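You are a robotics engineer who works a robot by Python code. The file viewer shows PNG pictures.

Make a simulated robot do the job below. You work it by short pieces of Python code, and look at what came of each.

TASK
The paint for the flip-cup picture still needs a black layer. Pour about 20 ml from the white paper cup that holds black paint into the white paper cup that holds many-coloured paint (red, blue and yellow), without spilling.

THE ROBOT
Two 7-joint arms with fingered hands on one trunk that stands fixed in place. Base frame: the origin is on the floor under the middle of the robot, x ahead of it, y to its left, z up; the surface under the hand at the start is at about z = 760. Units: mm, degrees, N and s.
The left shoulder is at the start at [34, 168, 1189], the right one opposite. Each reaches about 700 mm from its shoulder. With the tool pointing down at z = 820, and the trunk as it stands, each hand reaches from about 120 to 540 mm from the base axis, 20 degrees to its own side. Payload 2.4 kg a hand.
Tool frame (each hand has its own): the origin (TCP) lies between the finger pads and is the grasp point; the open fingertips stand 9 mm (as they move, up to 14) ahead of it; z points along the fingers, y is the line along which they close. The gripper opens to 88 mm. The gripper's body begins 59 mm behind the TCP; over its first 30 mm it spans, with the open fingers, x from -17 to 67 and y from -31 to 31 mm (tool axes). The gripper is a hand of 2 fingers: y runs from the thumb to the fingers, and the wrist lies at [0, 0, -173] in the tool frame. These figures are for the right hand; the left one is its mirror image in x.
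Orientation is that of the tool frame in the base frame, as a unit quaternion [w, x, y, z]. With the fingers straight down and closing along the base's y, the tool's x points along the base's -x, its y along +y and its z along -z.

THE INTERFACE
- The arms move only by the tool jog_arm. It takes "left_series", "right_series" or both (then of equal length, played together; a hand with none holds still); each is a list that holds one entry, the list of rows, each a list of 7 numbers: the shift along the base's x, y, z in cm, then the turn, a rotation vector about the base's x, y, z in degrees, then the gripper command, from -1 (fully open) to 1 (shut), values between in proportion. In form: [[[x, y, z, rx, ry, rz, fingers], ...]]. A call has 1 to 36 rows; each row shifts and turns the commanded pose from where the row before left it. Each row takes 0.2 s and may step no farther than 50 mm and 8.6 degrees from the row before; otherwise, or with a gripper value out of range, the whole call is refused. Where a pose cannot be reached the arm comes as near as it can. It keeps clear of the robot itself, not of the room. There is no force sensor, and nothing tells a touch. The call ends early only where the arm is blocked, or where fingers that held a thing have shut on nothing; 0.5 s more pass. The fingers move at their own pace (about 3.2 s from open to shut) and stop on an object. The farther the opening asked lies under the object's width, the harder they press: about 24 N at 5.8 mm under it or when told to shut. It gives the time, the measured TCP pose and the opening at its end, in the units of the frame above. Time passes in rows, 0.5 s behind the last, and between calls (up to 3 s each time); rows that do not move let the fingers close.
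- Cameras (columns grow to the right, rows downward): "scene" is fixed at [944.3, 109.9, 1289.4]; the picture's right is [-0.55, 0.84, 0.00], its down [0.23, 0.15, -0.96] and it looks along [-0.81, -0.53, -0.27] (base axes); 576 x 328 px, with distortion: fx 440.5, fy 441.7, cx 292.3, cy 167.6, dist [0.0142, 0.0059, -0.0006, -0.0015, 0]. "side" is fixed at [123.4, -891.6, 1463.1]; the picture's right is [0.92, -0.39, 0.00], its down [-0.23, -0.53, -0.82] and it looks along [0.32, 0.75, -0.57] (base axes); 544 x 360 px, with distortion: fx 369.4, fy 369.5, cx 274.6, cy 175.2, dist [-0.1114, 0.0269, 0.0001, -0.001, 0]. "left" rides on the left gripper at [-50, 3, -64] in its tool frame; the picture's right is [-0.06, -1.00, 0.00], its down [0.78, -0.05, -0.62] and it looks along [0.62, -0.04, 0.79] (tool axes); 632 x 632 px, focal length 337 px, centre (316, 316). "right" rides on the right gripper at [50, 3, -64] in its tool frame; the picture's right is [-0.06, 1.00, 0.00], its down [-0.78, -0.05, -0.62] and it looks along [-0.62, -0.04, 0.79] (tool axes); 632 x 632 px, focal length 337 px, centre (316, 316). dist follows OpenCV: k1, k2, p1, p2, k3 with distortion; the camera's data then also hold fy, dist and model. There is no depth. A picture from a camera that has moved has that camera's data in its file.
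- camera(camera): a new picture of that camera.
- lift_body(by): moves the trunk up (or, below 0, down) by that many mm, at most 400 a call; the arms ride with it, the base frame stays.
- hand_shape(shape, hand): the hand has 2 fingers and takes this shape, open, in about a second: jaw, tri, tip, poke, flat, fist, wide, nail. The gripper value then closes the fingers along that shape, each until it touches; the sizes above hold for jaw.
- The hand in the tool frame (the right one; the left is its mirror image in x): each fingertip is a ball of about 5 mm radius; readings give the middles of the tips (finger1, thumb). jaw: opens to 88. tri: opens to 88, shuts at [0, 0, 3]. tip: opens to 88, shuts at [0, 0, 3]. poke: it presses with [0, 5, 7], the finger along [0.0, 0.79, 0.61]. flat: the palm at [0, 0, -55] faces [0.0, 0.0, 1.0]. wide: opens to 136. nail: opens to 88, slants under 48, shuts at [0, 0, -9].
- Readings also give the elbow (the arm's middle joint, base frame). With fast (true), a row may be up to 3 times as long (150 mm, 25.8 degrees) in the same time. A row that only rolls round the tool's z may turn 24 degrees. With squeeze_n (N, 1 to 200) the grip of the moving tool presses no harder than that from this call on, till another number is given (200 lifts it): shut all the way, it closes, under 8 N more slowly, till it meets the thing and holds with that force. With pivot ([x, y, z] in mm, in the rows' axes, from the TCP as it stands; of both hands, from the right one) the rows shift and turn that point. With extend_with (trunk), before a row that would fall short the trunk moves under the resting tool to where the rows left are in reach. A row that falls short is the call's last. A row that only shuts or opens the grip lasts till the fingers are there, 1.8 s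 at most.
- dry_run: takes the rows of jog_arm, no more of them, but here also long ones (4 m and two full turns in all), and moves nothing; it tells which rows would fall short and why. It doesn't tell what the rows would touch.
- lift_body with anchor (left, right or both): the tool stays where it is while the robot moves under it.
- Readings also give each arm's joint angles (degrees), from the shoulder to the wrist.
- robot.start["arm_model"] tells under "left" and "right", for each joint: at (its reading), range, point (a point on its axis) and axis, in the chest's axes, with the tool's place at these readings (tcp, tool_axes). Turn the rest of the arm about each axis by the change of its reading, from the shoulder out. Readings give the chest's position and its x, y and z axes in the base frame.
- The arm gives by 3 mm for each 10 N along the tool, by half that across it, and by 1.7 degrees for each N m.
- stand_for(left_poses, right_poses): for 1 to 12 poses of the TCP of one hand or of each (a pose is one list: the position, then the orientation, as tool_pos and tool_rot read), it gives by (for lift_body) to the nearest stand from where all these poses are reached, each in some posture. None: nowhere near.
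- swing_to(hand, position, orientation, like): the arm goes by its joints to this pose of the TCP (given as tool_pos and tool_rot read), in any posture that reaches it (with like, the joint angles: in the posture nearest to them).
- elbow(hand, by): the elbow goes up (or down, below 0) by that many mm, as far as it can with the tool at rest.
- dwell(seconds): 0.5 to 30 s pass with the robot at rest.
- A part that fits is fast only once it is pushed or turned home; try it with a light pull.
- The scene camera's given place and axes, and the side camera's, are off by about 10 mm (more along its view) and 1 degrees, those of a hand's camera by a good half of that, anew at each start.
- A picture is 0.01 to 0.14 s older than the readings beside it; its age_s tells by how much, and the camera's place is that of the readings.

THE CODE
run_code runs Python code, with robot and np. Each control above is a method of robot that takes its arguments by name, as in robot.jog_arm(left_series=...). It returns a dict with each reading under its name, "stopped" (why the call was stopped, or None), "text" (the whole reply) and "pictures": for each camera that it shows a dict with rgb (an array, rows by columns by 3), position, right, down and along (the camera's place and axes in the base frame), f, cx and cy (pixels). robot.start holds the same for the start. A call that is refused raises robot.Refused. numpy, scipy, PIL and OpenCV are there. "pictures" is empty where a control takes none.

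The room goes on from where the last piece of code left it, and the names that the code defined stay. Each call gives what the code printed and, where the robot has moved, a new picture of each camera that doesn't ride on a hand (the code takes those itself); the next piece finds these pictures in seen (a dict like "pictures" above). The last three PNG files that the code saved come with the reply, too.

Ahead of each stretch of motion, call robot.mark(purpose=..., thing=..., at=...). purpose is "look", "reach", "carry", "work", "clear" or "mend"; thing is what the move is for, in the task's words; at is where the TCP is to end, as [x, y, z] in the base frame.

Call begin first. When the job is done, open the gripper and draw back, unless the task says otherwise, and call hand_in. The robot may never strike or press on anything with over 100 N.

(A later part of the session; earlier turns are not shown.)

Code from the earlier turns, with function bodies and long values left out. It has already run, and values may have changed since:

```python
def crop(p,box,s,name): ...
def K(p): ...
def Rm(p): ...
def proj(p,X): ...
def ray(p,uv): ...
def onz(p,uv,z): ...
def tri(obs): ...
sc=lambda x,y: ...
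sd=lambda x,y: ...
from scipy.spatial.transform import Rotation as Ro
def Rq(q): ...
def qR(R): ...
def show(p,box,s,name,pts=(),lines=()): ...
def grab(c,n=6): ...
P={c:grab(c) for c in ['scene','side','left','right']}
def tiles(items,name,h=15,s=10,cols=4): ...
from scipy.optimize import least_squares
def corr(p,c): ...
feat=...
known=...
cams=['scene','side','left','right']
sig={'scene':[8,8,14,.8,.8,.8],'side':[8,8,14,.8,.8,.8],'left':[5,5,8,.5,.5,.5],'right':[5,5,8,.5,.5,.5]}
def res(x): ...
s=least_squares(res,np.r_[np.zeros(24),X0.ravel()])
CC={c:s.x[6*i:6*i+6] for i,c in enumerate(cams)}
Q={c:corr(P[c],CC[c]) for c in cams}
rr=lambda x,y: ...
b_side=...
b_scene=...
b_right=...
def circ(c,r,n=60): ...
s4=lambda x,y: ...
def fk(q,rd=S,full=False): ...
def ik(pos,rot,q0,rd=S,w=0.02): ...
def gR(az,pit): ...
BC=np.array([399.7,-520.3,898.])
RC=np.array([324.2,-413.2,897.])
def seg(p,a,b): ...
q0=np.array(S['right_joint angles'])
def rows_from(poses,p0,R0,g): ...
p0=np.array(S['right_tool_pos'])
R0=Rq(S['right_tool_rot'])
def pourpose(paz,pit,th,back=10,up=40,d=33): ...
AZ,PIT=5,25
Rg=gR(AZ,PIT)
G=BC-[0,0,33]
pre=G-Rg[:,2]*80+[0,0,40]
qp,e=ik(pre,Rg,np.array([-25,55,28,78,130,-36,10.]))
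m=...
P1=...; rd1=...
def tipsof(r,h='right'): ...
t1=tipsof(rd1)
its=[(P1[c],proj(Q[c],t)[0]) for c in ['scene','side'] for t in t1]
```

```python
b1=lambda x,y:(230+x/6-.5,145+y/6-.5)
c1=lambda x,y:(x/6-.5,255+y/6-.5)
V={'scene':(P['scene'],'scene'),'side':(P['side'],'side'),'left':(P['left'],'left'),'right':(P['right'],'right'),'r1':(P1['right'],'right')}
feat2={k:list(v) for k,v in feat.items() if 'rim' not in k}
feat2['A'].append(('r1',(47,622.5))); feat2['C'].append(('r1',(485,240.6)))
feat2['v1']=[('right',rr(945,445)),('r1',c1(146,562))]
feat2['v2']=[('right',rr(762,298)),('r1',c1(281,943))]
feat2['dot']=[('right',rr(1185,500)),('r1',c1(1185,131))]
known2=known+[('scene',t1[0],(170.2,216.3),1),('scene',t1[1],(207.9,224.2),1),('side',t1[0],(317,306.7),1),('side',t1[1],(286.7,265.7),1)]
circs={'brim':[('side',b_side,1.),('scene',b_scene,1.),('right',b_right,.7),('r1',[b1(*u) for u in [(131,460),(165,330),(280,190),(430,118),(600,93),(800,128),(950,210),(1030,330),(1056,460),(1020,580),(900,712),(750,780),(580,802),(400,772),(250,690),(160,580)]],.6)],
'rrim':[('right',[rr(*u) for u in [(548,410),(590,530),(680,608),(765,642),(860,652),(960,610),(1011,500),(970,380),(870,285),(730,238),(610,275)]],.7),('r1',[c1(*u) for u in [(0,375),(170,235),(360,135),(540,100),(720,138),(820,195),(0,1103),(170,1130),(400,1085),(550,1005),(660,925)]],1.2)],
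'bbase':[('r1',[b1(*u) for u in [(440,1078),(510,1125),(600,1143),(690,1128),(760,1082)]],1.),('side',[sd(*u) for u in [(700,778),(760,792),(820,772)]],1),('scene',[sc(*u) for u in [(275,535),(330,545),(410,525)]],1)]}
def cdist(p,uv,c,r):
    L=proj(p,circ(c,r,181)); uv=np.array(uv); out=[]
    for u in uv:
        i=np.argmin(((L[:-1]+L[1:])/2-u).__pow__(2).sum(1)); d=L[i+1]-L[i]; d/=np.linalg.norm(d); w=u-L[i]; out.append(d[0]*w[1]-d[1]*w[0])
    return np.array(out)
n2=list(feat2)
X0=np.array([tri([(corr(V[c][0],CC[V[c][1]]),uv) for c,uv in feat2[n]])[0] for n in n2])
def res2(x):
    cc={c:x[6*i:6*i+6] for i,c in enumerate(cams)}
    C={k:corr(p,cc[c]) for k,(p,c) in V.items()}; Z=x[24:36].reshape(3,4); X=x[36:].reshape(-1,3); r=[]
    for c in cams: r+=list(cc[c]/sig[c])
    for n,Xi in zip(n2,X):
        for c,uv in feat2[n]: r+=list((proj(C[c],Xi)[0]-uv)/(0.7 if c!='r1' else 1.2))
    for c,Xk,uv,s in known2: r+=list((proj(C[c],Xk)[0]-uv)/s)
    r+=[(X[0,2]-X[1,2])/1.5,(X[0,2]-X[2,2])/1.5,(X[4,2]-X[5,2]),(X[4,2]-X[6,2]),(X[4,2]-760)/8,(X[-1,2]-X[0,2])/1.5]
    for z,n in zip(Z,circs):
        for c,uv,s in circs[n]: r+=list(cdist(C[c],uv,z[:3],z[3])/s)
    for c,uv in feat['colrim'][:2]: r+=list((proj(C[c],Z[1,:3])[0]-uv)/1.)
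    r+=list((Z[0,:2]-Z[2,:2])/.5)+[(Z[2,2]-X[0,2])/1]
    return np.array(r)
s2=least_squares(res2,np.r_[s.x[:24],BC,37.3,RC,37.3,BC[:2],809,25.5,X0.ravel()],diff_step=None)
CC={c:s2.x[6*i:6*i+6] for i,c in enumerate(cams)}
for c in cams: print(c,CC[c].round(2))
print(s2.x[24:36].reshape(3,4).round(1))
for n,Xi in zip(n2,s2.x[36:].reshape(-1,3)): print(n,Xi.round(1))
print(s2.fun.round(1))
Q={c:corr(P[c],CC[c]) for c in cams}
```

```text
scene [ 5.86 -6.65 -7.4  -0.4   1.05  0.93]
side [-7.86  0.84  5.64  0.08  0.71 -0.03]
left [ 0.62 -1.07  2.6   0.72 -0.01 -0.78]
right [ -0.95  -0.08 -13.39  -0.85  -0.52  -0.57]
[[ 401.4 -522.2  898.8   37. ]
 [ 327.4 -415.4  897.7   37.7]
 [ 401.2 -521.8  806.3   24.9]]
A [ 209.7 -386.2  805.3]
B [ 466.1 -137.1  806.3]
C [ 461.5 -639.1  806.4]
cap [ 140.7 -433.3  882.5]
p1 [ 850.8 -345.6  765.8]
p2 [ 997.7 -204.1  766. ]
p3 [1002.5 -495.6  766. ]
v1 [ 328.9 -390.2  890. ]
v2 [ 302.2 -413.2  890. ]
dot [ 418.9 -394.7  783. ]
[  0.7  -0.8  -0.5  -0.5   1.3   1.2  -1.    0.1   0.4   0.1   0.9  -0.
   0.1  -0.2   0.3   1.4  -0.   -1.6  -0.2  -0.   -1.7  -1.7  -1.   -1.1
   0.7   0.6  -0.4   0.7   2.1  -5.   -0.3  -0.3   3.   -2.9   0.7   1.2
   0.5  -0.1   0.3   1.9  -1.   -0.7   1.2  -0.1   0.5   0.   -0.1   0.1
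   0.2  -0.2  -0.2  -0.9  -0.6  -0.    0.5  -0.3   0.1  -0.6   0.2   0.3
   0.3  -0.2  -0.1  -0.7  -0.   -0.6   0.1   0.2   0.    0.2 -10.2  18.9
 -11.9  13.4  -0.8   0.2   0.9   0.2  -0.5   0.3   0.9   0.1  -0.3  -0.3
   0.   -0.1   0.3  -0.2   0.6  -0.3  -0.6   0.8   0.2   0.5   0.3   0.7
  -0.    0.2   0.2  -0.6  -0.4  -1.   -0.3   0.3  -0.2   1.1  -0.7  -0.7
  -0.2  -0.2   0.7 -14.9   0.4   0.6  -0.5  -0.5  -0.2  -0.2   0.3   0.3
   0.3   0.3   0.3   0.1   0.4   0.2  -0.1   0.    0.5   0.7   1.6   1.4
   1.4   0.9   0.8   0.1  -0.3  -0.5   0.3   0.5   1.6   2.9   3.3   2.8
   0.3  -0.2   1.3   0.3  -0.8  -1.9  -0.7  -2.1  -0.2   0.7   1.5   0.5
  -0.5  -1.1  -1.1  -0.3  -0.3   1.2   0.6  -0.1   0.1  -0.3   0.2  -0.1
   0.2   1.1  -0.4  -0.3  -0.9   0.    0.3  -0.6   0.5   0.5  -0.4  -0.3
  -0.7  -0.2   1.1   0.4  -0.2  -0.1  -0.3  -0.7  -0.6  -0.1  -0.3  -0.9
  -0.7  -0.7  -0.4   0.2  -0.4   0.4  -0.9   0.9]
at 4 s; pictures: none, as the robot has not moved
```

```python
del feat2['dot']; n2=list(feat2)
def res2(x):
    cc={c:x[6*i:6*i+6] for i,c in enumerate(cams)}
    C={k:corr(p,cc[c]) for k,(p,c) in V.items()}; Z=x[24:36].reshape(3,4); X=x[36:].reshape(-1,3); r=[]
    for c in cams: r+=list(cc[c]/sig[c])
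    for n,Xi in zip(n2,X):
        for c,uv in feat2[n]: r+=list((proj(C[c],Xi)[0]-uv)/(0.7 if c!='r1' else 1.2))
    for c,Xk,uv,s in known2: r+=list((proj(C[c],Xk)[0]-uv)/s)
    r+=[(X[0,2]-X[1,2])/1.5,(X[0,2]-X[2,2])/1.5,(X[4,2]-X[5,2]),(X[4,2]-X[6,2]),(X[4,2]-760)/8]
    for z,n in zip(Z,circs):
        for c,uv,s in circs[n]: r+=list(cdist(C[c],uv,z[:3],z[3])/s)
    for c,uv in feat['colrim'][:2]: r+=list((proj(C[c],Z[1,:3])[0]-uv)/1.)
    r+=list((Z[0,:2]-Z[2,:2])/.5)+[(Z[2,2]-X[0,2])/1]
    return np.array(r)
s2=least_squares(res2,s2.x[:-3],loss='soft_l1')
CC={c:s2.x[6*i:6*i+6] for i,c in enumerate(cams)}
for c in cams: print(c,CC[c].round(2))
Z=s2.x[24:36].reshape(3,4);print(Z.round(1))
for n,Xi in zip(n2,s2.x[36:].reshape(-1,3)): print(n,Xi.round(1))
print(s2.fun.round(1))
Q={c:corr(P[c],CC[c]) for c in cams}
BC=Z[0,:3].copy();RC=Z[1,:3].copy()
q1=corr(P1['right'],CC['right'])
inner=[b1(*u) for u in [(163,450),(200,320),(310,197),(440,140),(600,120),(790,152),(930,225),(1005,345),(1022,460),(985,575),(880,678),(740,742),(580,763),(420,740),(290,675),(195,560)]]
X=onz(q1,inner,BC[2])[:,:2]-BC[:2]; print(np.c_[np.degrees(np.arctan2(X[:,1],X[:,0])),np.hypot(*X.T)].round(1).tolist())
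liq=[b1(*u) for u in [(311,685),(345,612),(420,540),(510,502),(600,491),(700,502),(790,548),(855,610),(882,668)]]
for z in [852,854,856,858]:
    X=onz(q1,liq,z)[:,:2]-BC[:2]; print(z,np.hypot(*X.T).round(1))
```

```text
scene [ 8.61 -2.34 -5.97 -0.07  0.85  0.69]
side [-0.91  1.21  7.06  0.1   0.17  0.17]
left [ 0.6  -0.69  2.59  0.67  0.14 -0.67]
right [ -4.16   3.13 -15.01  -0.18   0.11  -0.45]
[[ 401.4 -521.   897.9   37.8]
 [ 325.8 -414.5  898.1   37.5]
 [ 401.2 -520.8  809.2   26.5]]
A [ 209.9 -386.8  808.9]
B [ 461.6 -135.5  809. ]
C [ 460.2 -639.   808.4]
cap [ 140.5 -434.3  884.5]
p1 [ 849.8 -340.6  759.5]
p2 [ 995.9 -198.3  759.7]
p3 [1000.  -490.   759.5]
v1 [ 327.4 -389.4  890.3]
v2 [ 300.7 -412.5  890.6]
[ 1.1 -0.3 -0.4 -0.1  1.1  0.9 -0.1  0.2  0.5  0.1  0.2  0.2  0.1 -0.1
  0.3  1.3  0.3 -1.3 -0.8  0.6 -1.9 -0.4  0.2 -0.9  0.1 -0.2  0.5 -0.2
  0.   0.1 -0.1 -0.1  0.1  0.2 -0.   0.3  0.1  0.1  0.1  0.2 -0.2 -0.6
  0.5  0.   0.3 -0.1 -0.1  0.1  0.1 -0.2 -0.2 -0.4 -0.3  0.1  0.5 -0.
  0.2 -0.6 -0.3  0.7  0.1  0.7 -0.1 -0.6 -0.  -0.4  0.1  0.3  0.   0.2
 -0.6 -0.1  1.  -0.1 -0.2  0.6  1.2  0.4 -0.2 -0.1 -0.2 -0.   0.2  0.1
  0.1 -0.1 -0.2  0.1  1.1 -0.2  0.1  0.5 -0.2 -0.   0.1 -0.5 -0.5 -0.8
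 -0.4  0.6 -0.1  1.3 -0.1  0.3 -0.2  0.  -0.1 -0.   0.2 -0.8 -0.8 -0.6
 -0.6 -0.2 -0.1 -0.  -0.  -0.1 -0.4 -0.1  0.5  0.4  0.5  0.8  0.2  0.7
  0.6  0.7  0.2 -0.5 -0.   0.1 -0.2  0.3  0.4 -0.4  0.5  0.7  0.3 -0.
 -0.5  1.4  1.   0.4 -0.6  0.3 -1.8 -0.4  0.2  1.3  0.8  0.1 -0.5 -0.7
 -0.3 -0.2  1.   0.3 -0.4  0.  -0.1  0.3 -0.3 -0.   1.  -0.2 -0.4 -0.7
  0.3  0.6 -0.5  0.2  0.5 -0.1 -0.  -0.5 -0.3  0.1  0.2  0.2  0.3 -0.2
 -0.3 -0.4 -0.5 -0.3 -0.4 -0.2 -0.1 -0.4 -0.4 -0.5  0.5 -0.3  0.3]
[[97.7, 35.1], [73.9, 35.1], [46.6, 35.7], [25.3, 35.2], [1.4, 34.4], [-27.9, 34.4], [-52.4, 35.4], [-76.9, 34.8], [-97.2, 35.0], [-117.0, 35.3], [-138.1, 34.9], [-158.0, 34.6], [-178.1, 34.4], [161.4, 34.5], [141.4, 34.6], [117.7, 34.5]]
852 [30.9 31.6 32.3 32.4 32.2 32.2 31.3 30.9 30.2]
854 [30.2 30.5 30.8 30.7 30.4 30.6 29.9 29.9 29.6]
856 [29.6 29.4 29.4 29.  28.6 28.9 28.6 29.  29. ]
858 [29.  28.5 27.9 27.3 26.9 27.3 27.3 28.1 28.5]
at 4 s; pictures: none, as the robot has not moved
```

```python
G=np.array([401.3,-521.0,865.])
def cur(r): return np.array(r['right_tool_pos']),Rq(r['right_tool_rot'])
pc,Rc=cur(rd1)
for paz in [5,15,25,35]:
    poses=[(G,Rg),(G+[0,0,40],Rg)]+[pourpose(paz,25,th) for th in [30,50,65,30]]+[(G+[0,0,40],Rg),(G,Rg),(pre,Rg)]
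    print(paz,robot.dry_run(right_series=[rows_from(poses,pc,Rc,-1)])['text'])
    q=np.array(rd1['right_joint angles'])
    for p,R in poses[:5]:
        q,e=ik(p,R,q); print('   ',p.round(),q.round(),fk(q,full=True)[2][3].round())
# liquid model: cup frame, z=0 at rim top
def vol(n,d,zb=-85,rt=34.8,k=0.108):
    z=np.linspace(zb,0,400); r=rt+k*z; s_=np.hypot(n[0],n[1])
    if s_<1e-6: A=np.pi*r*r*np.clip((d-z)/(z[1]-z[0])+.5,0,1)
    else:
        h=np.clip((d-n[2]*z)/s_/r,-1,1); A=r*r*(np.pi-np.arccos(h)+h*np.sqrt(1-h*h))
    return float(np.sum((A[1:]+A[:-1])/2*np.diff(z))/1000)
def keep(th,head=0,**k):
    t=np.radians(th); n=np.array([-np.sin(t),0,np.cos(t)]); return vol(n,n@[34.8,0,0]+head,**k)
for zb in [-89,-85,-80]:
    print(zb,'V0',vol(np.array([0,0,1.]),-44.5,zb=zb),[(th,round(keep(th,zb=zb),1)) for th in range(50,68,2)])
print(keep(58,1)-keep(58))
```

```text
5 every row is in reach
right fingertips at the last pose, as now bent (base frame): [[336.0, -574.0, 937.0], [327.0, -475.0, 937.0]]
    [ 401. -521.  865.] [  5.  49.  13.  52. 117. -40.   7.] [  66. -377. 1017.]
    [ 401. -521.  905.] [ -2.  55.  14.  63. 116. -37.  18.] [  46. -393. 1036.]
    [ 331. -473.  928.] [-27.  36.  38. 102.  73. -28.  28.] [ -54. -340.  997.]
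    [ 331. -473.  945.] [-27.  31.  38. 107.  58. -23.  21.] [ -57. -324.  986.]
    [ 331. -470.  958.] [-26.  29.  38. 109.  49. -18.  14.] [ -59. -313.  979.]
15 every row is in reach
right fingertips at the last pose, as now bent (base frame): [[336.0, -574.0, 937.0], [327.0, -475.0, 937.0]]
    [ 401. -521.  865.] [  5.  49.  13.  52. 117. -40.   7.] [  66. -377. 1017.]
    [ 401. -521.  905.] [ -2.  55.  14.  63. 116. -37.  18.] [  46. -393. 1036.]
    [ 341. -471.  928.] [-30.  45.  35.  94. 101. -28.   4.] [ -45. -370. 1024.]
    [ 341. -472.  945.] [-30.  41.  36. 100.  93. -20.  -8.] [ -54. -358. 1016.]
    [ 340. -468.  958.] [-30.  37.  36. 103.  91. -16. -23.] [ -58. -345. 1004.]
25 every row is in reach
right fingertips at the last pose, as now bent (base frame): [[336.0, -574.0, 937.0], [327.0, -475.0, 937.0]]
    [ 401. -521.  865.] [  5.  49.  13.  52. 117. -40.   7.] [  66. -377. 1017.]
    [ 401. -521.  905.] [ -2.  55.  14.  63. 116. -37.  18.] [  46. -393. 1036.]
    [ 351. -468.  928.] [-22.  46.  34.  86. 111. -41. -10.] [ -22. -373. 1019.]
    [ 351. -468.  945.] [-22.  40.  37.  92. 106. -36. -26.] [ -31. -355. 1003.]
    [ 349. -465.  958.] [-21.  34.  40.  95. 104. -34. -41.] [ -33. -336.  986.]
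35 every row is in reach
right fingertips at the last pose, as now bent (base frame): [[336.0, -574.0, 937.0], [327.0, -475.0, 937.0]]
    [ 401. -521.  865.] [  5.  49.  13.  52. 117. -40.   7.] [  66. -377. 1017.]
    [ 401. -521.  905.] [ -2.  55.  14.  63. 116. -37.  18.] [  46. -393. 1036.]
    [ 359. -462.  928.] [-15.  49.  30.  77. 117. -53. -20.] [   4. -382. 1023.]
    [ 360. -463.  945.] [-16.  43.  36.  84. 113. -48. -36.] [  -7. -364. 1005.]
    [ 358. -460.  958.] [-15.  37.  40.  87. 111. -47. -50.] [ -11. -346.  988.]
-89 V0 106.6942474080567 [(50, 122.2), (52, 114.3), (54, 105.8), (56, 96.8), (58, 87.3), (60, 77.8), (62, 68.5), (64, 59.5), (66, 50.8)]
-85 V0 98.58429713553765 [(50, 114.1), (52, 106.1), (54, 97.7), (56, 88.7), (58, 79.7), (60, 70.8), (62, 62.2), (64, 53.9), (66, 46.0)]
-80 V0 88.05499371528254 [(50, 103.6), (52, 95.6), (54, 87.2), (56, 78.8), (58, 70.4), (60, 62.4), (62, 54.6), (64, 47.2), (66, 40.2)]
4.909780551405888
at 4 s; pictures: scene, side
```

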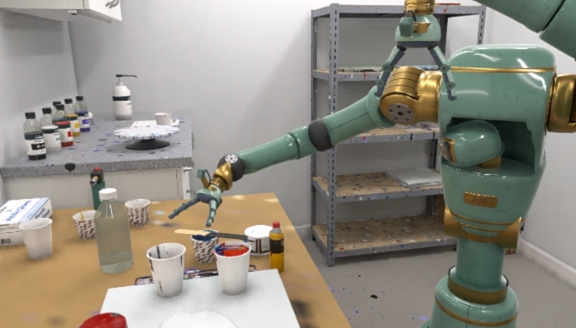

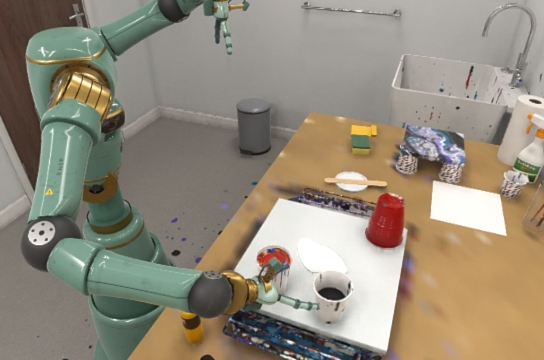

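```python
def ease(n): 
    t=np.linspace(0,1,n+1)[1:]; return (1-np.cos(np.pi*t))/2
def brief(r): print({k:r[k] for k in ['stopped','clock','right_tool_pos','right_tool_rot','right_grip_width','right_fingertips','right_joint angles','right_elbow']})
mid=G-Rg[:,2]*45
poses=[((1-t)**2*pc+2*t*(1-t)*mid+t*t*G,Rg) for t in ease(8)]
r=robot.jog_arm(right_series=[rows_from(poses,pc,Rc,[-1]*6+[-.9,-.8])],squeeze_n=6); brief(r)
if r['stopped'] is None and np.linalg.norm(cur(r)[0]-G)<3.5:
    Pa=robot.camera(camera='right')['pictures']['right']
    r=robot.jog_arm(right_series=[[[0,0,0,0,0,0,1]]*2],squeeze_n=6); brief(r)
rd2=r
P2={c:grab(c) for c in ['scene','side','right']}
L=[circ(BC,37.8),circ([*BC[:2],854.5],30)]
show(corr(P2['right'],CC['right']),(0,0,632,632),2,'a.png',lines=L)
show(corr(P2['scene'],CC['scene']),(120,200,280,320),7,'b.png',lines=L[:1])
```

```text
{'stopped': None, 'clock': 5.9, 'right_tool_pos': [403.1, -519.4, 864.7], 'right_tool_rot': [-0.022, 0.842, 0.038, 0.537], 'right_grip_width': 80.1, 'right_fingertips': [[0.5, 38.7, 5.8], [0.6, -41.8, 3.7]], 'right_joint angles': [2.8, 51.4, 9.0, 54.3, 122.9, -37.3, 6.3], 'right_elbow': [58.3, -380.4, 1023.9]}
{'stopped': None, 'clock': 8.7, 'right_tool_pos': [403.2, -519.5, 864.9], 'right_tool_rot': [-0.023, 0.842, 0.038, 0.538], 'right_grip_width': 56.4, 'right_fingertips': [[0.2, 33.0, 3.1], [-0.3, -32.6, 3.3]], 'right_joint angles': [2.8, 51.4, 9.0, 54.4, 122.9, -37.2, 6.3], 'right_elbow': [58.3, -380.4, 1023.9]}
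at 9 s; pictures: scene, side, a.png, b.png
```

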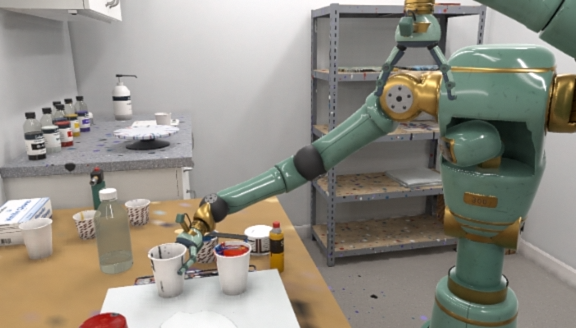

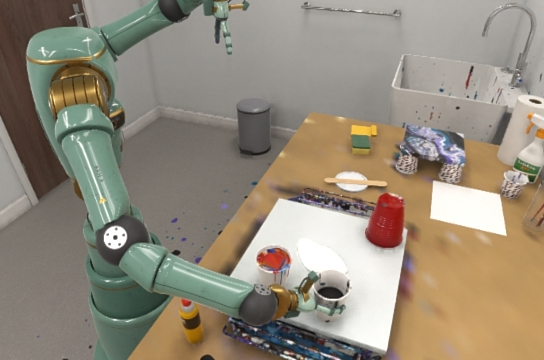

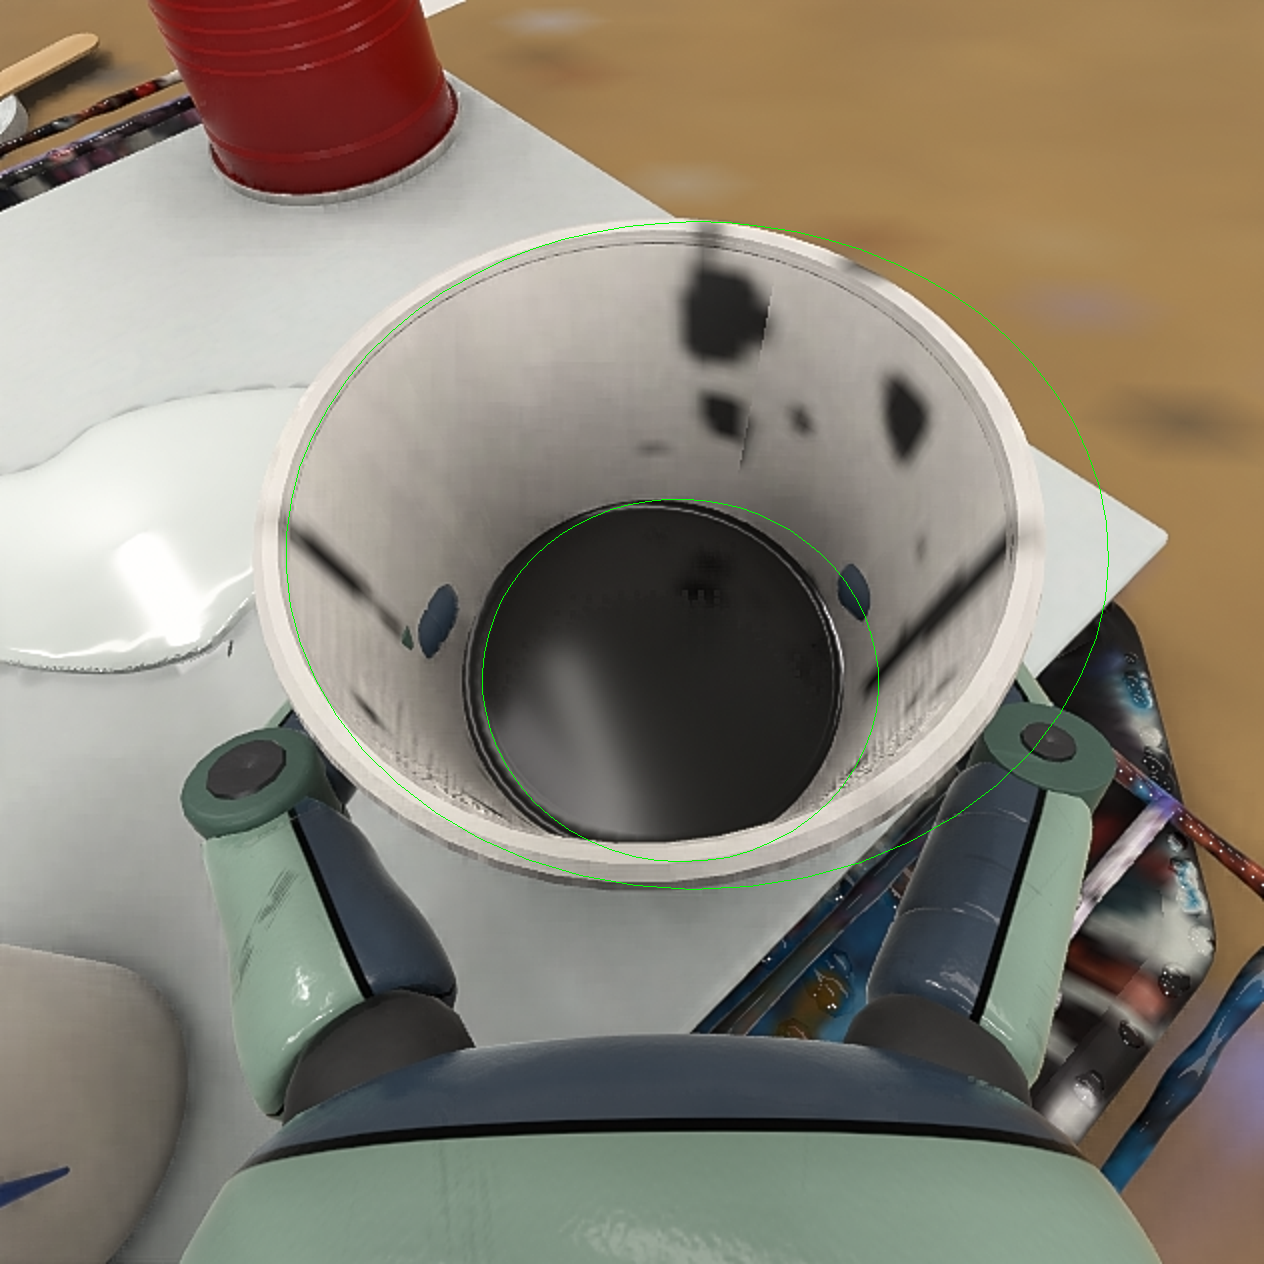

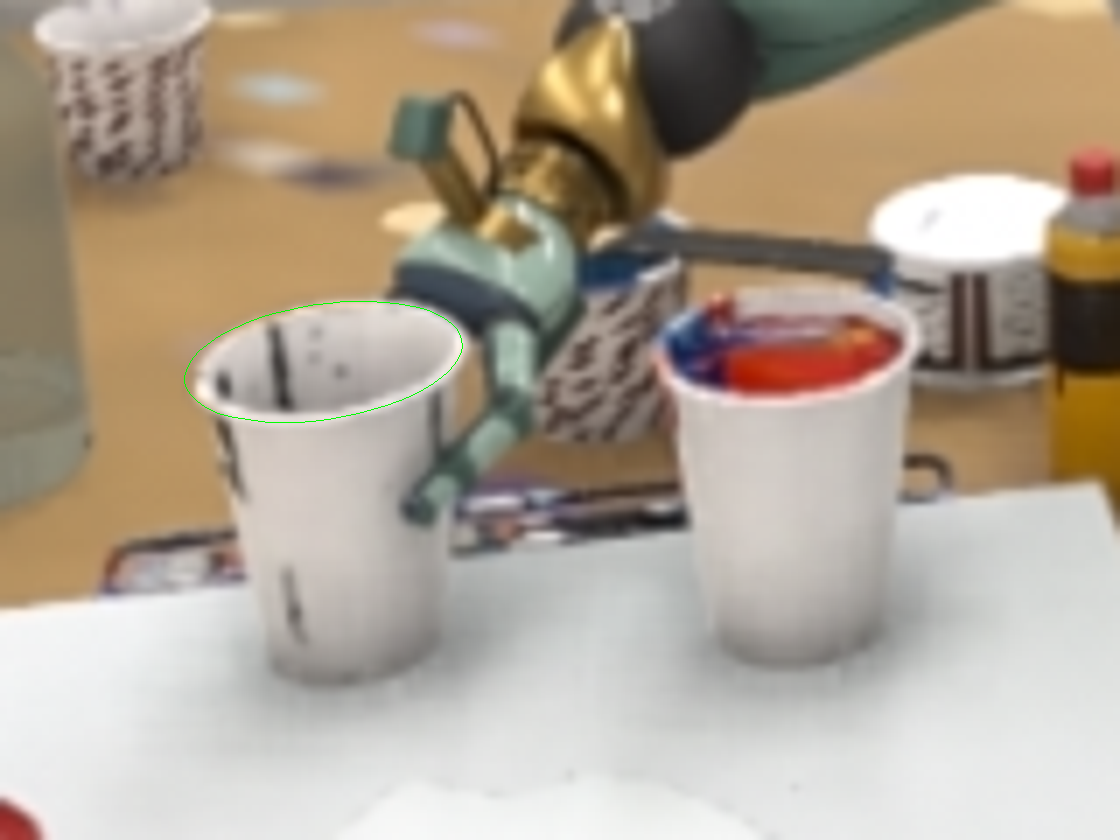

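```python
r=robot.camera(camera='right');print(r['text'])
Pb=r['pictures']['right']
show(corr(Pa,CC['right']),(80,80,580,480),2.5,'a.png',lines=L)
show(corr(Pb,CC['right']),(80,80,580,480),2.5,'b.png')
print(Pa['position'],Pb['position'])
```

```text
taken
[ 368.2 -524.3  936.2] [ 368.2 -524.4  936.4]
at 9 s; pictures: a.png, b.png
```

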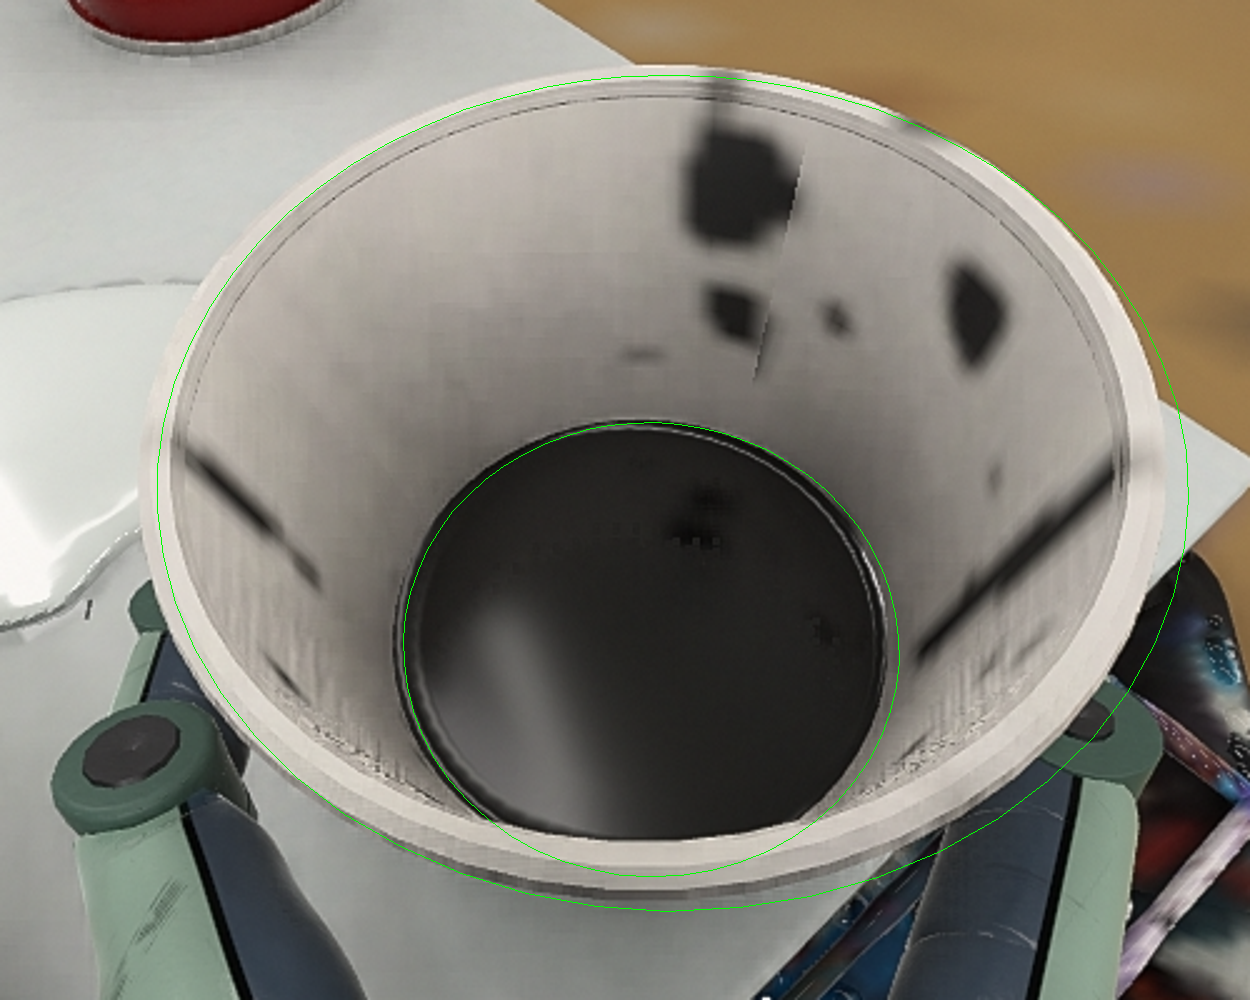

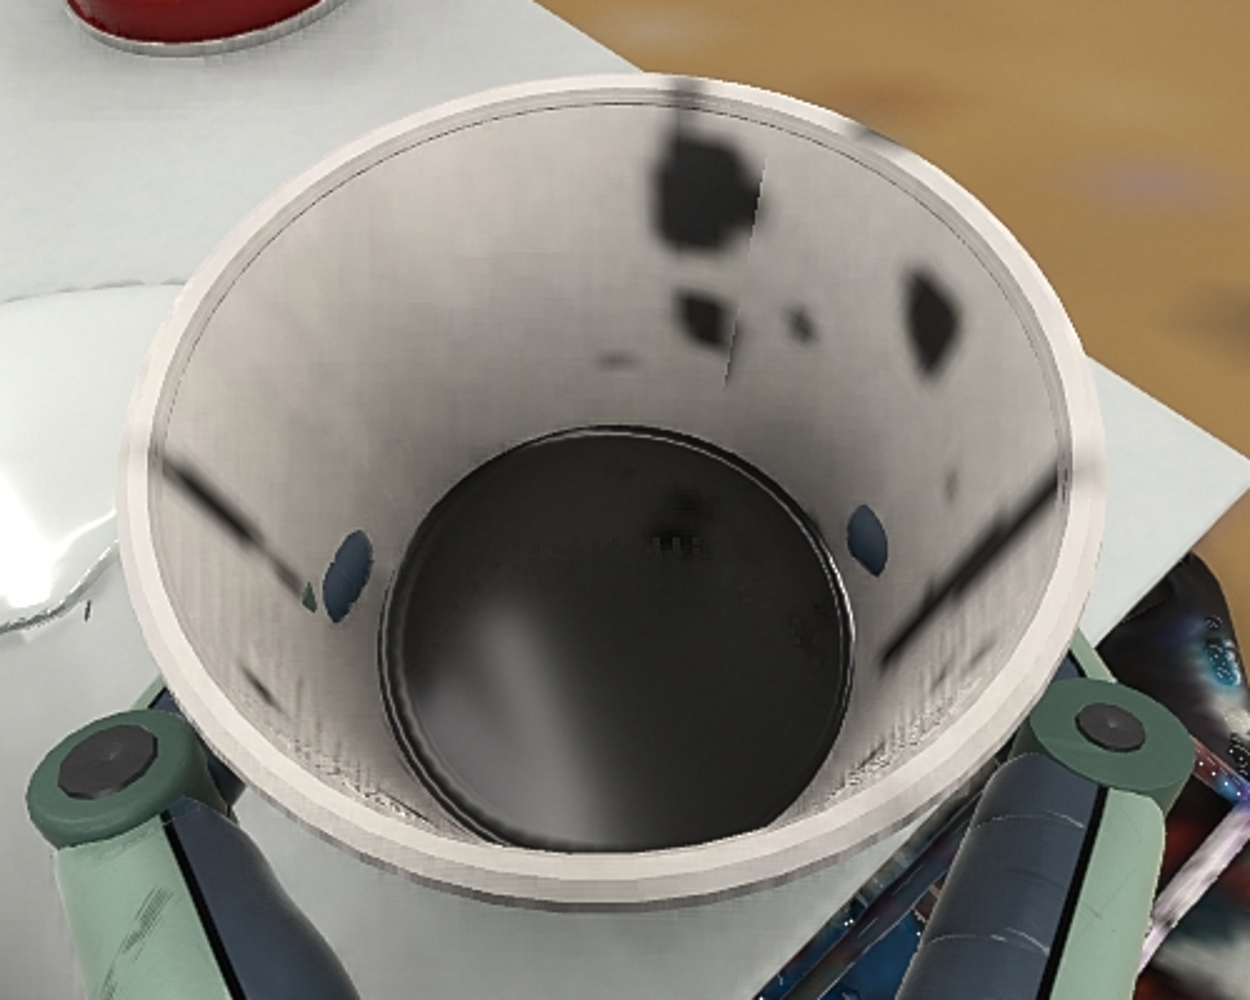

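```python
pg,Rgm=cur(rd2)
b2=lambda x,y:(80+x/2.5-.5,80+y/2.5-.5)
qb=corr(Pb,CC['right'])
outer=[b2(*u) for u in [(118,490),(165,310),(300,172),(450,98),(620,72),(800,103),(960,195),(1065,320),(1104,480),(1060,660),(940,800),(790,882),(620,912),(430,875),(270,790),(160,660)]]
X=onz(qb,outer,897.5)[:,:2]
f=least_squares(lambda x:np.hypot(*(X-x[:2]).T)-x[2],[401,-518,37]);print(f.x,f.fun.round(1))
rim0=np.array([f.x[0],f.x[1],899.])
a=np.radians(5); Cg=np.array([[np.cos(a),-np.sin(a),0],[np.sin(a),np.cos(a),0],[0,0,1]])  # cup axes: fwd,left,up
cup_t=Rgm.T@(rim0-pg); cup_R=Rgm.T@Cg; print(cup_t)
def cupR(paz,th): return Ro.from_euler('z',paz,degrees=True).as_matrix()@Ro.from_euler('x',-th,degrees=True).as_matrix()
def lippose(lip,paz,th):
    C=cupR(paz,th); R=C@cup_R.T; return lip-C@[0,35,0]-R@cup_t,R
balls=[((0,-33,3),6),((0,-37,-12),8),((0,-39,-24),8),((0,-41,-36),11),((0,-32,-48),10),((0,-20,-62),15),((0,-15,-80),19),((0,0,-173),42),((-28,0,-90),25)]
def clear(p,R):
    C=R@cup_R;o=p+R@cup_t
    pts=np.vstack([circ([0,0,z],35.4+.1*z+(2.5 if z>-3 else 0),40) for z in np.linspace(-90,0,46)])@C.T+o
    dist=lambda X:np.hypot(np.maximum(0,np.hypot(*(X[:,:2]-RC[:2]).T)-np.where(X[:,2]>890,38,35.5-.1*(899-X[:,2]))),np.maximum(0,X[:,2]-900))
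    B=np.array([p+R@np.array(b) for b,_ in balls])
    return round(dist(pts).min(),1),round((dist(B)-[r for _,r in balls]).min(),1),round(pts[:,2].min()-809,1)
PAZ=22;lv=cupR(PAZ,0)[:,1]
for back in [6,10,14]:
  for up in [30,35,40,45]:
    print(back,up,[clear(*lippose(np.r_[RC[:2],899]-back*lv+[0,0,up],PAZ,th)) for th in [48,54,60]])
```

```text
[ 402.0080987  -516.5641008    37.76648626] [-0.9 -0.2  0.   0.8  1.   0.2 -0.9 -0.8 -0.7 -0.   0.5  0.9  0.9  0.1
 -0.3 -0.7]
[ 30.55857177  -2.956556   -15.17506511]
6 30 [(np.float64(4.1), np.float64(2.3), np.float64(66.2)), (np.float64(8.5), np.float64(4.4), np.float64(74.1)), (np.float64(12.9), np.float64(5.9), np.float64(82.5))]
6 35 [(np.float64(8.1), np.float64(7.3), np.float64(71.2)), (np.float64(12.9), np.float64(9.4), np.float64(79.1)), (np.float64(17.5), np.float64(10.9), np.float64(87.5))]
6 40 [(np.float64(12.2), np.float64(12.3), np.float64(76.2)), (np.float64(17.2), np.float64(14.4), np.float64(84.1)), (np.float64(22.0), np.float64(15.9), np.float64(92.5))]
6 45 [(np.float64(16.2), np.float64(17.3), np.float64(81.2)), (np.float64(21.5), np.float64(19.4), np.float64(89.1)), (np.float64(26.6), np.float64(20.9), np.float64(97.5))]
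10 30 [(np.float64(6.5), np.float64(2.3), np.float64(66.2)), (np.float64(10.6), np.float64(4.5), np.float64(74.1)), (np.float64(14.6), np.float64(6.1), np.float64(82.5))]
10 35 [(np.float64(10.5), np.float64(7.3), np.float64(71.2)), (np.float64(14.9), np.float64(9.5), np.float64(79.1)), (np.float64(19.1), np.float64(11.1), np.float64(87.5))]
10 40 [(np.float64(14.5), np.float64(12.3), np.float64(76.2)), (np.float64(19.2), np.float64(14.5), np.float64(84.1)), (np.float64(23.7), np.float64(16.0), np.float64(92.5))]
10 45 [(np.float64(18.5), np.float64(17.3), np.float64(81.2)), (np.float64(23.5), np.float64(19.5), np.float64(89.1)), (np.float64(28.2), np.float64(21.0), np.float64(97.5))]
14 30 [(np.float64(8.8), np.float64(2.3), np.float64(66.2)), (np.float64(12.6), np.float64(4.8), np.float64(74.1)), (np.float64(16.2), np.float64(6.7), np.float64(82.5))]
14 35 [(np.float64(12.9), np.float64(7.3), np.float64(71.2)), (np.float64(16.9), np.float64(9.8), np.float64(79.1)), (np.float64(20.8), np.float64(11.5), np.float64(87.5))]
14 40 [(np.float64(16.9), np.float64(12.3), np.float64(76.2)), (np.float64(21.2), np.float64(14.7), np.float64(84.1)), (np.float64(25.3), np.float64(16.4), np.float64(92.5))]
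14 45 [(np.float64(20.9), np.float64(17.3), np.float64(81.2)), (np.float64(25.5), np.float64(19.7), np.float64(89.1)), (np.float64(29.9), np.float64(21.3), np.float64(97.5))]
at 9 s; pictures: none, as the robot has not moved
```

```python
cmd=[pre+(G-pc), Rg@Rc.T@Rg]
Gc=(cmd[0].copy(),cmd[1].copy())
def go(poses,g=1,**k):
    r=robot.jog_arm(right_series=[rows_from(poses,cmd[0],cmd[1],g)],**k)
    cmd[0],cmd[1]=poses[-1][0].copy(),poses[-1][1].copy(); brief(r); return r
LIP=np.r_[RC[:2],899]-8*lv+[0,0,36]
pe,Re=lippose(LIP+[0,0,6]-4*lv,PAZ,42)
rv=Ro.from_matrix(Re@cmd[1].T).as_rotvec()
c1_=cmd[0]+[0,0,60];c2_=pe-25*lv+[10,0,0]
poses=[]
for t in ease(22):
    u=np.clip((t-.15)/.85,0,1); u=u**1.4
    poses.append(((1-t)**3*cmd[0]+3*(1-t)**2*t*c1_+3*(1-t)*t*t*c2_+t**3*pe,Ro.from_rotvec(rv*u).as_matrix()@cmd[1]))
cl=np.array([clear(*p) for p in poses]);print(cl.T)
d=robot.dry_run(right_series=[rows_from(poses,cmd[0],cmd[1],1)]);print(d['text'])
if 'every row' in d['text'] and cl[:,:2].min()>8:
    robot.mark(purpose='carry',thing='white paper cup that holds black paint',at=[float(v) for v in pe])
    rd3=go(poses)
    P3={c:grab(c,4) for c in ['scene','side','right']}
    def cupL(r):
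        p,R=cur(r); return circ([0,0,-1],37.8)@(R@cup_R).T+p+R@cup_t
    L=[cupL(rd3),circ(RC,37.5)]
    show(corr(P3['right'],CC['right']),(0,0,632,632),2,'a.png',lines=L)
    show(corr(P3['scene'],CC['scene']),(150,180,300,310),7,'b.png',lines=L)
```

```text
[[50.8 50.8 51.  51.3 52.1 52.4 50.6 48.3 45.4 42.2 38.6 34.8 31.2 27.5
  24.1 21.2 18.5 16.3 14.6 13.4 12.7 12.5]
 [33.4 33.1 32.5 28.4 27.5 26.5 25.9 25.6 25.3 25.  24.6 24.1 23.3 21.3
  19.1 17.2 15.7 14.5 13.5 12.7 12.2 12. ]
 [ 0.4  3.1  7.4 13.  19.6 26.7 33.5 40.  45.9 51.  55.4 59.  61.9 64.2
  66.  67.4 68.5 69.4 70.  70.5 70.8 70.9]]
every row is in reach
right fingertips at the last pose, as now bent (base frame): [[363.0, -495.0, 962.0], [344.0, -449.0, 918.0]]
{'stopped': None, 'clock': 13.3, 'right_tool_pos': [351.5, -472.8, 941.4], 'right_tool_rot': [0.199, 0.736, 0.339, 0.552], 'right_grip_width': 52.0, 'right_fingertips': [[-0.2, 31.0, 3.0], [-0.1, -31.9, 3.3]], 'right_joint angles': [-29.7, 47.4, 34.0, 92.6, 114.0, -28.0, -18.8], 'right_elbow': [-41.1, -374.6, 1033.7]}
at 13 s; pictures: scene, side, a.png, b.png
```

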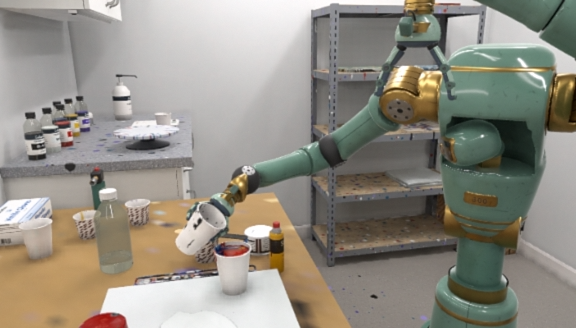

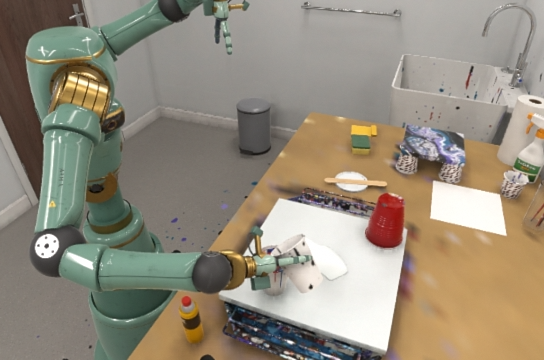

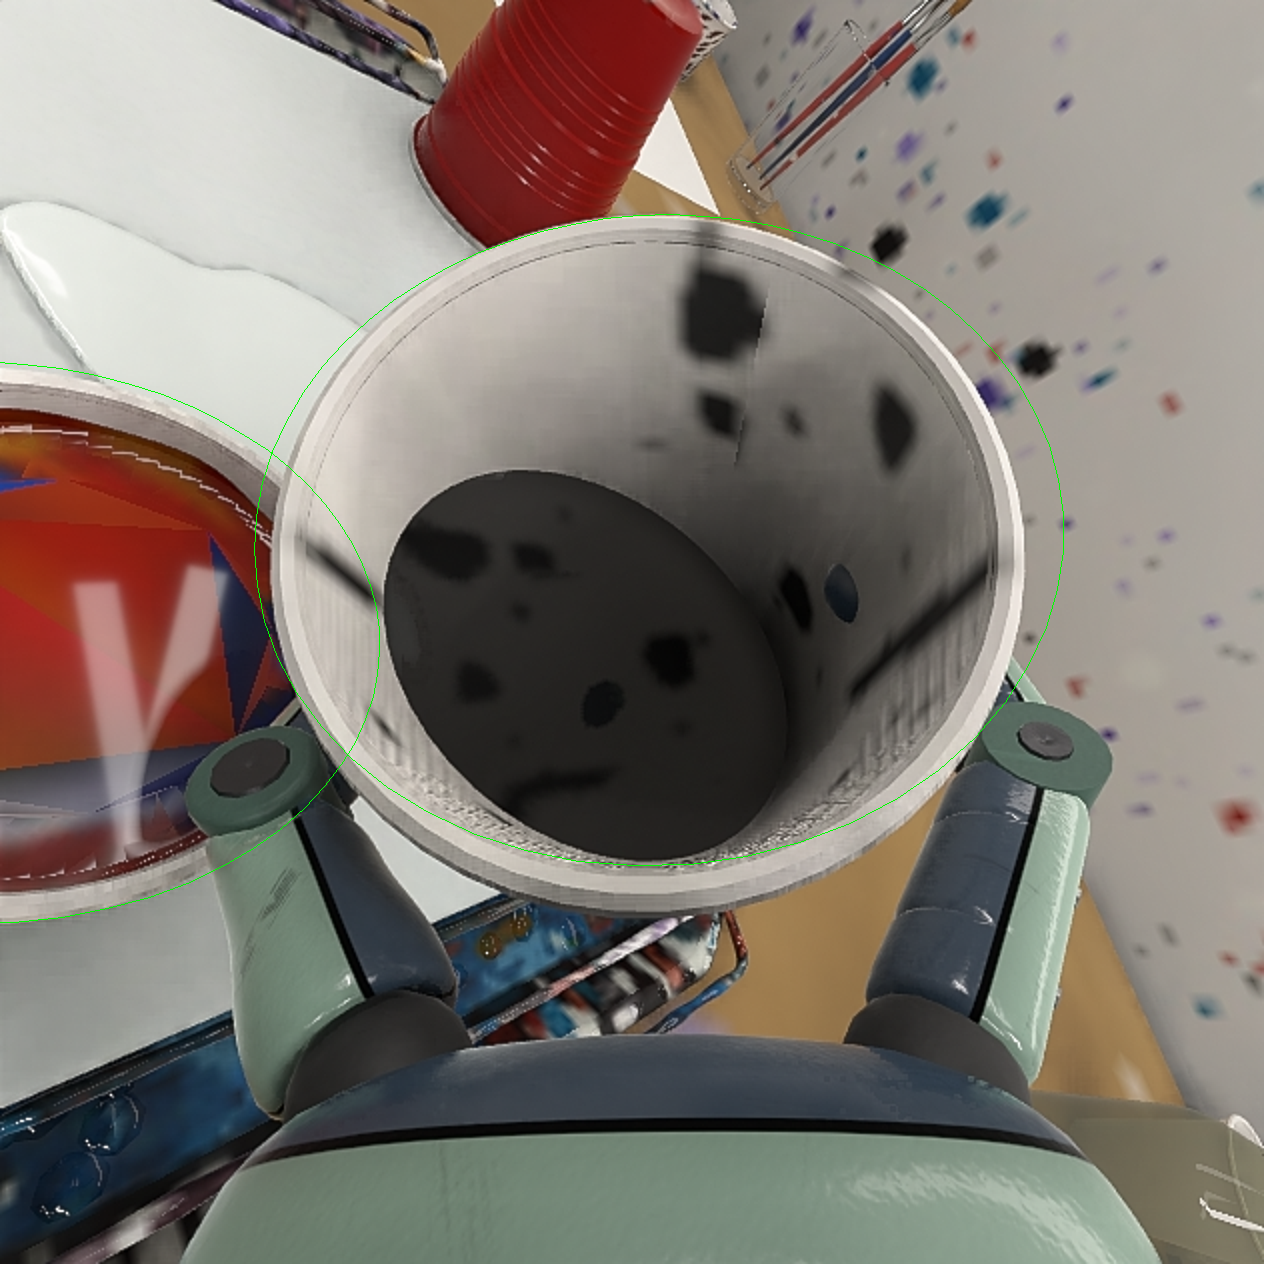

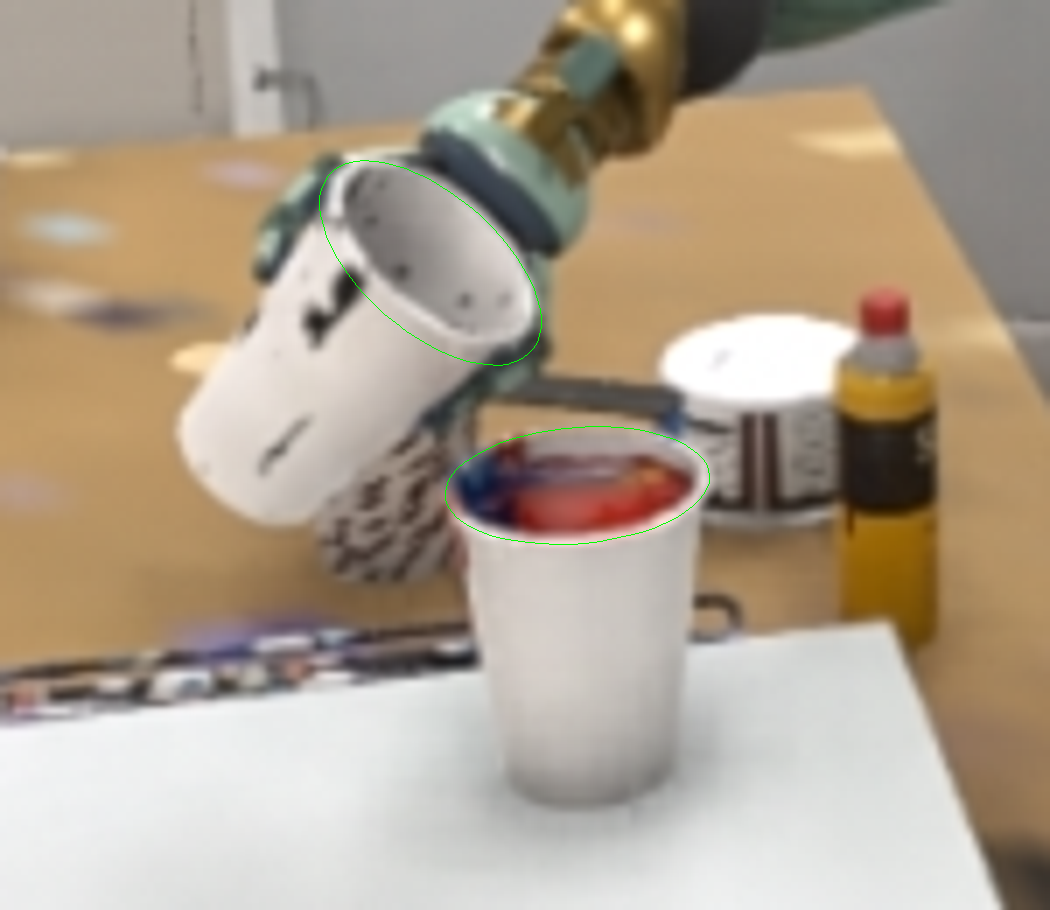

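```python
from scipy.ndimage import map_coordinates
P3b=grab('right',4)
print(P3['right']['position'],P3b['position'])
for p in (P2['right'],Pb,P3['right'],P3b):
    g=p['rgb'].astype(float).mean(2); print(g[285,122:150].round().astype(int)); 
show(P3b,(80,80,580,480),2.5,'a.png')
```

```text
[ 300.5 -442.9  995.4] [ 300.5 -442.9  995.4]
[231 242 250 252 227 217 219 219 218 222 232 231 230 229 229 229 236 204
 177 186 189 182 182 189 188 189 190 190]
[233 243 254 254 230 219 221 221 219 225 234 233 232 230 229 232 237 205
 178 187 191 183 184 192 190 191 191 192]
[ 55  50  52  51  50  49  48  48  46  46  47  47  50 153 176 167 164 157
 225 215 212 212 211 211 214 197 195 194]
[ 57  52  53  52  52  51  51  49  47  47  48  48  51 158 181 172 168 161
 232 221 219 217 217 217 219 202 200 200]
at 13 s; pictures: a.png
```

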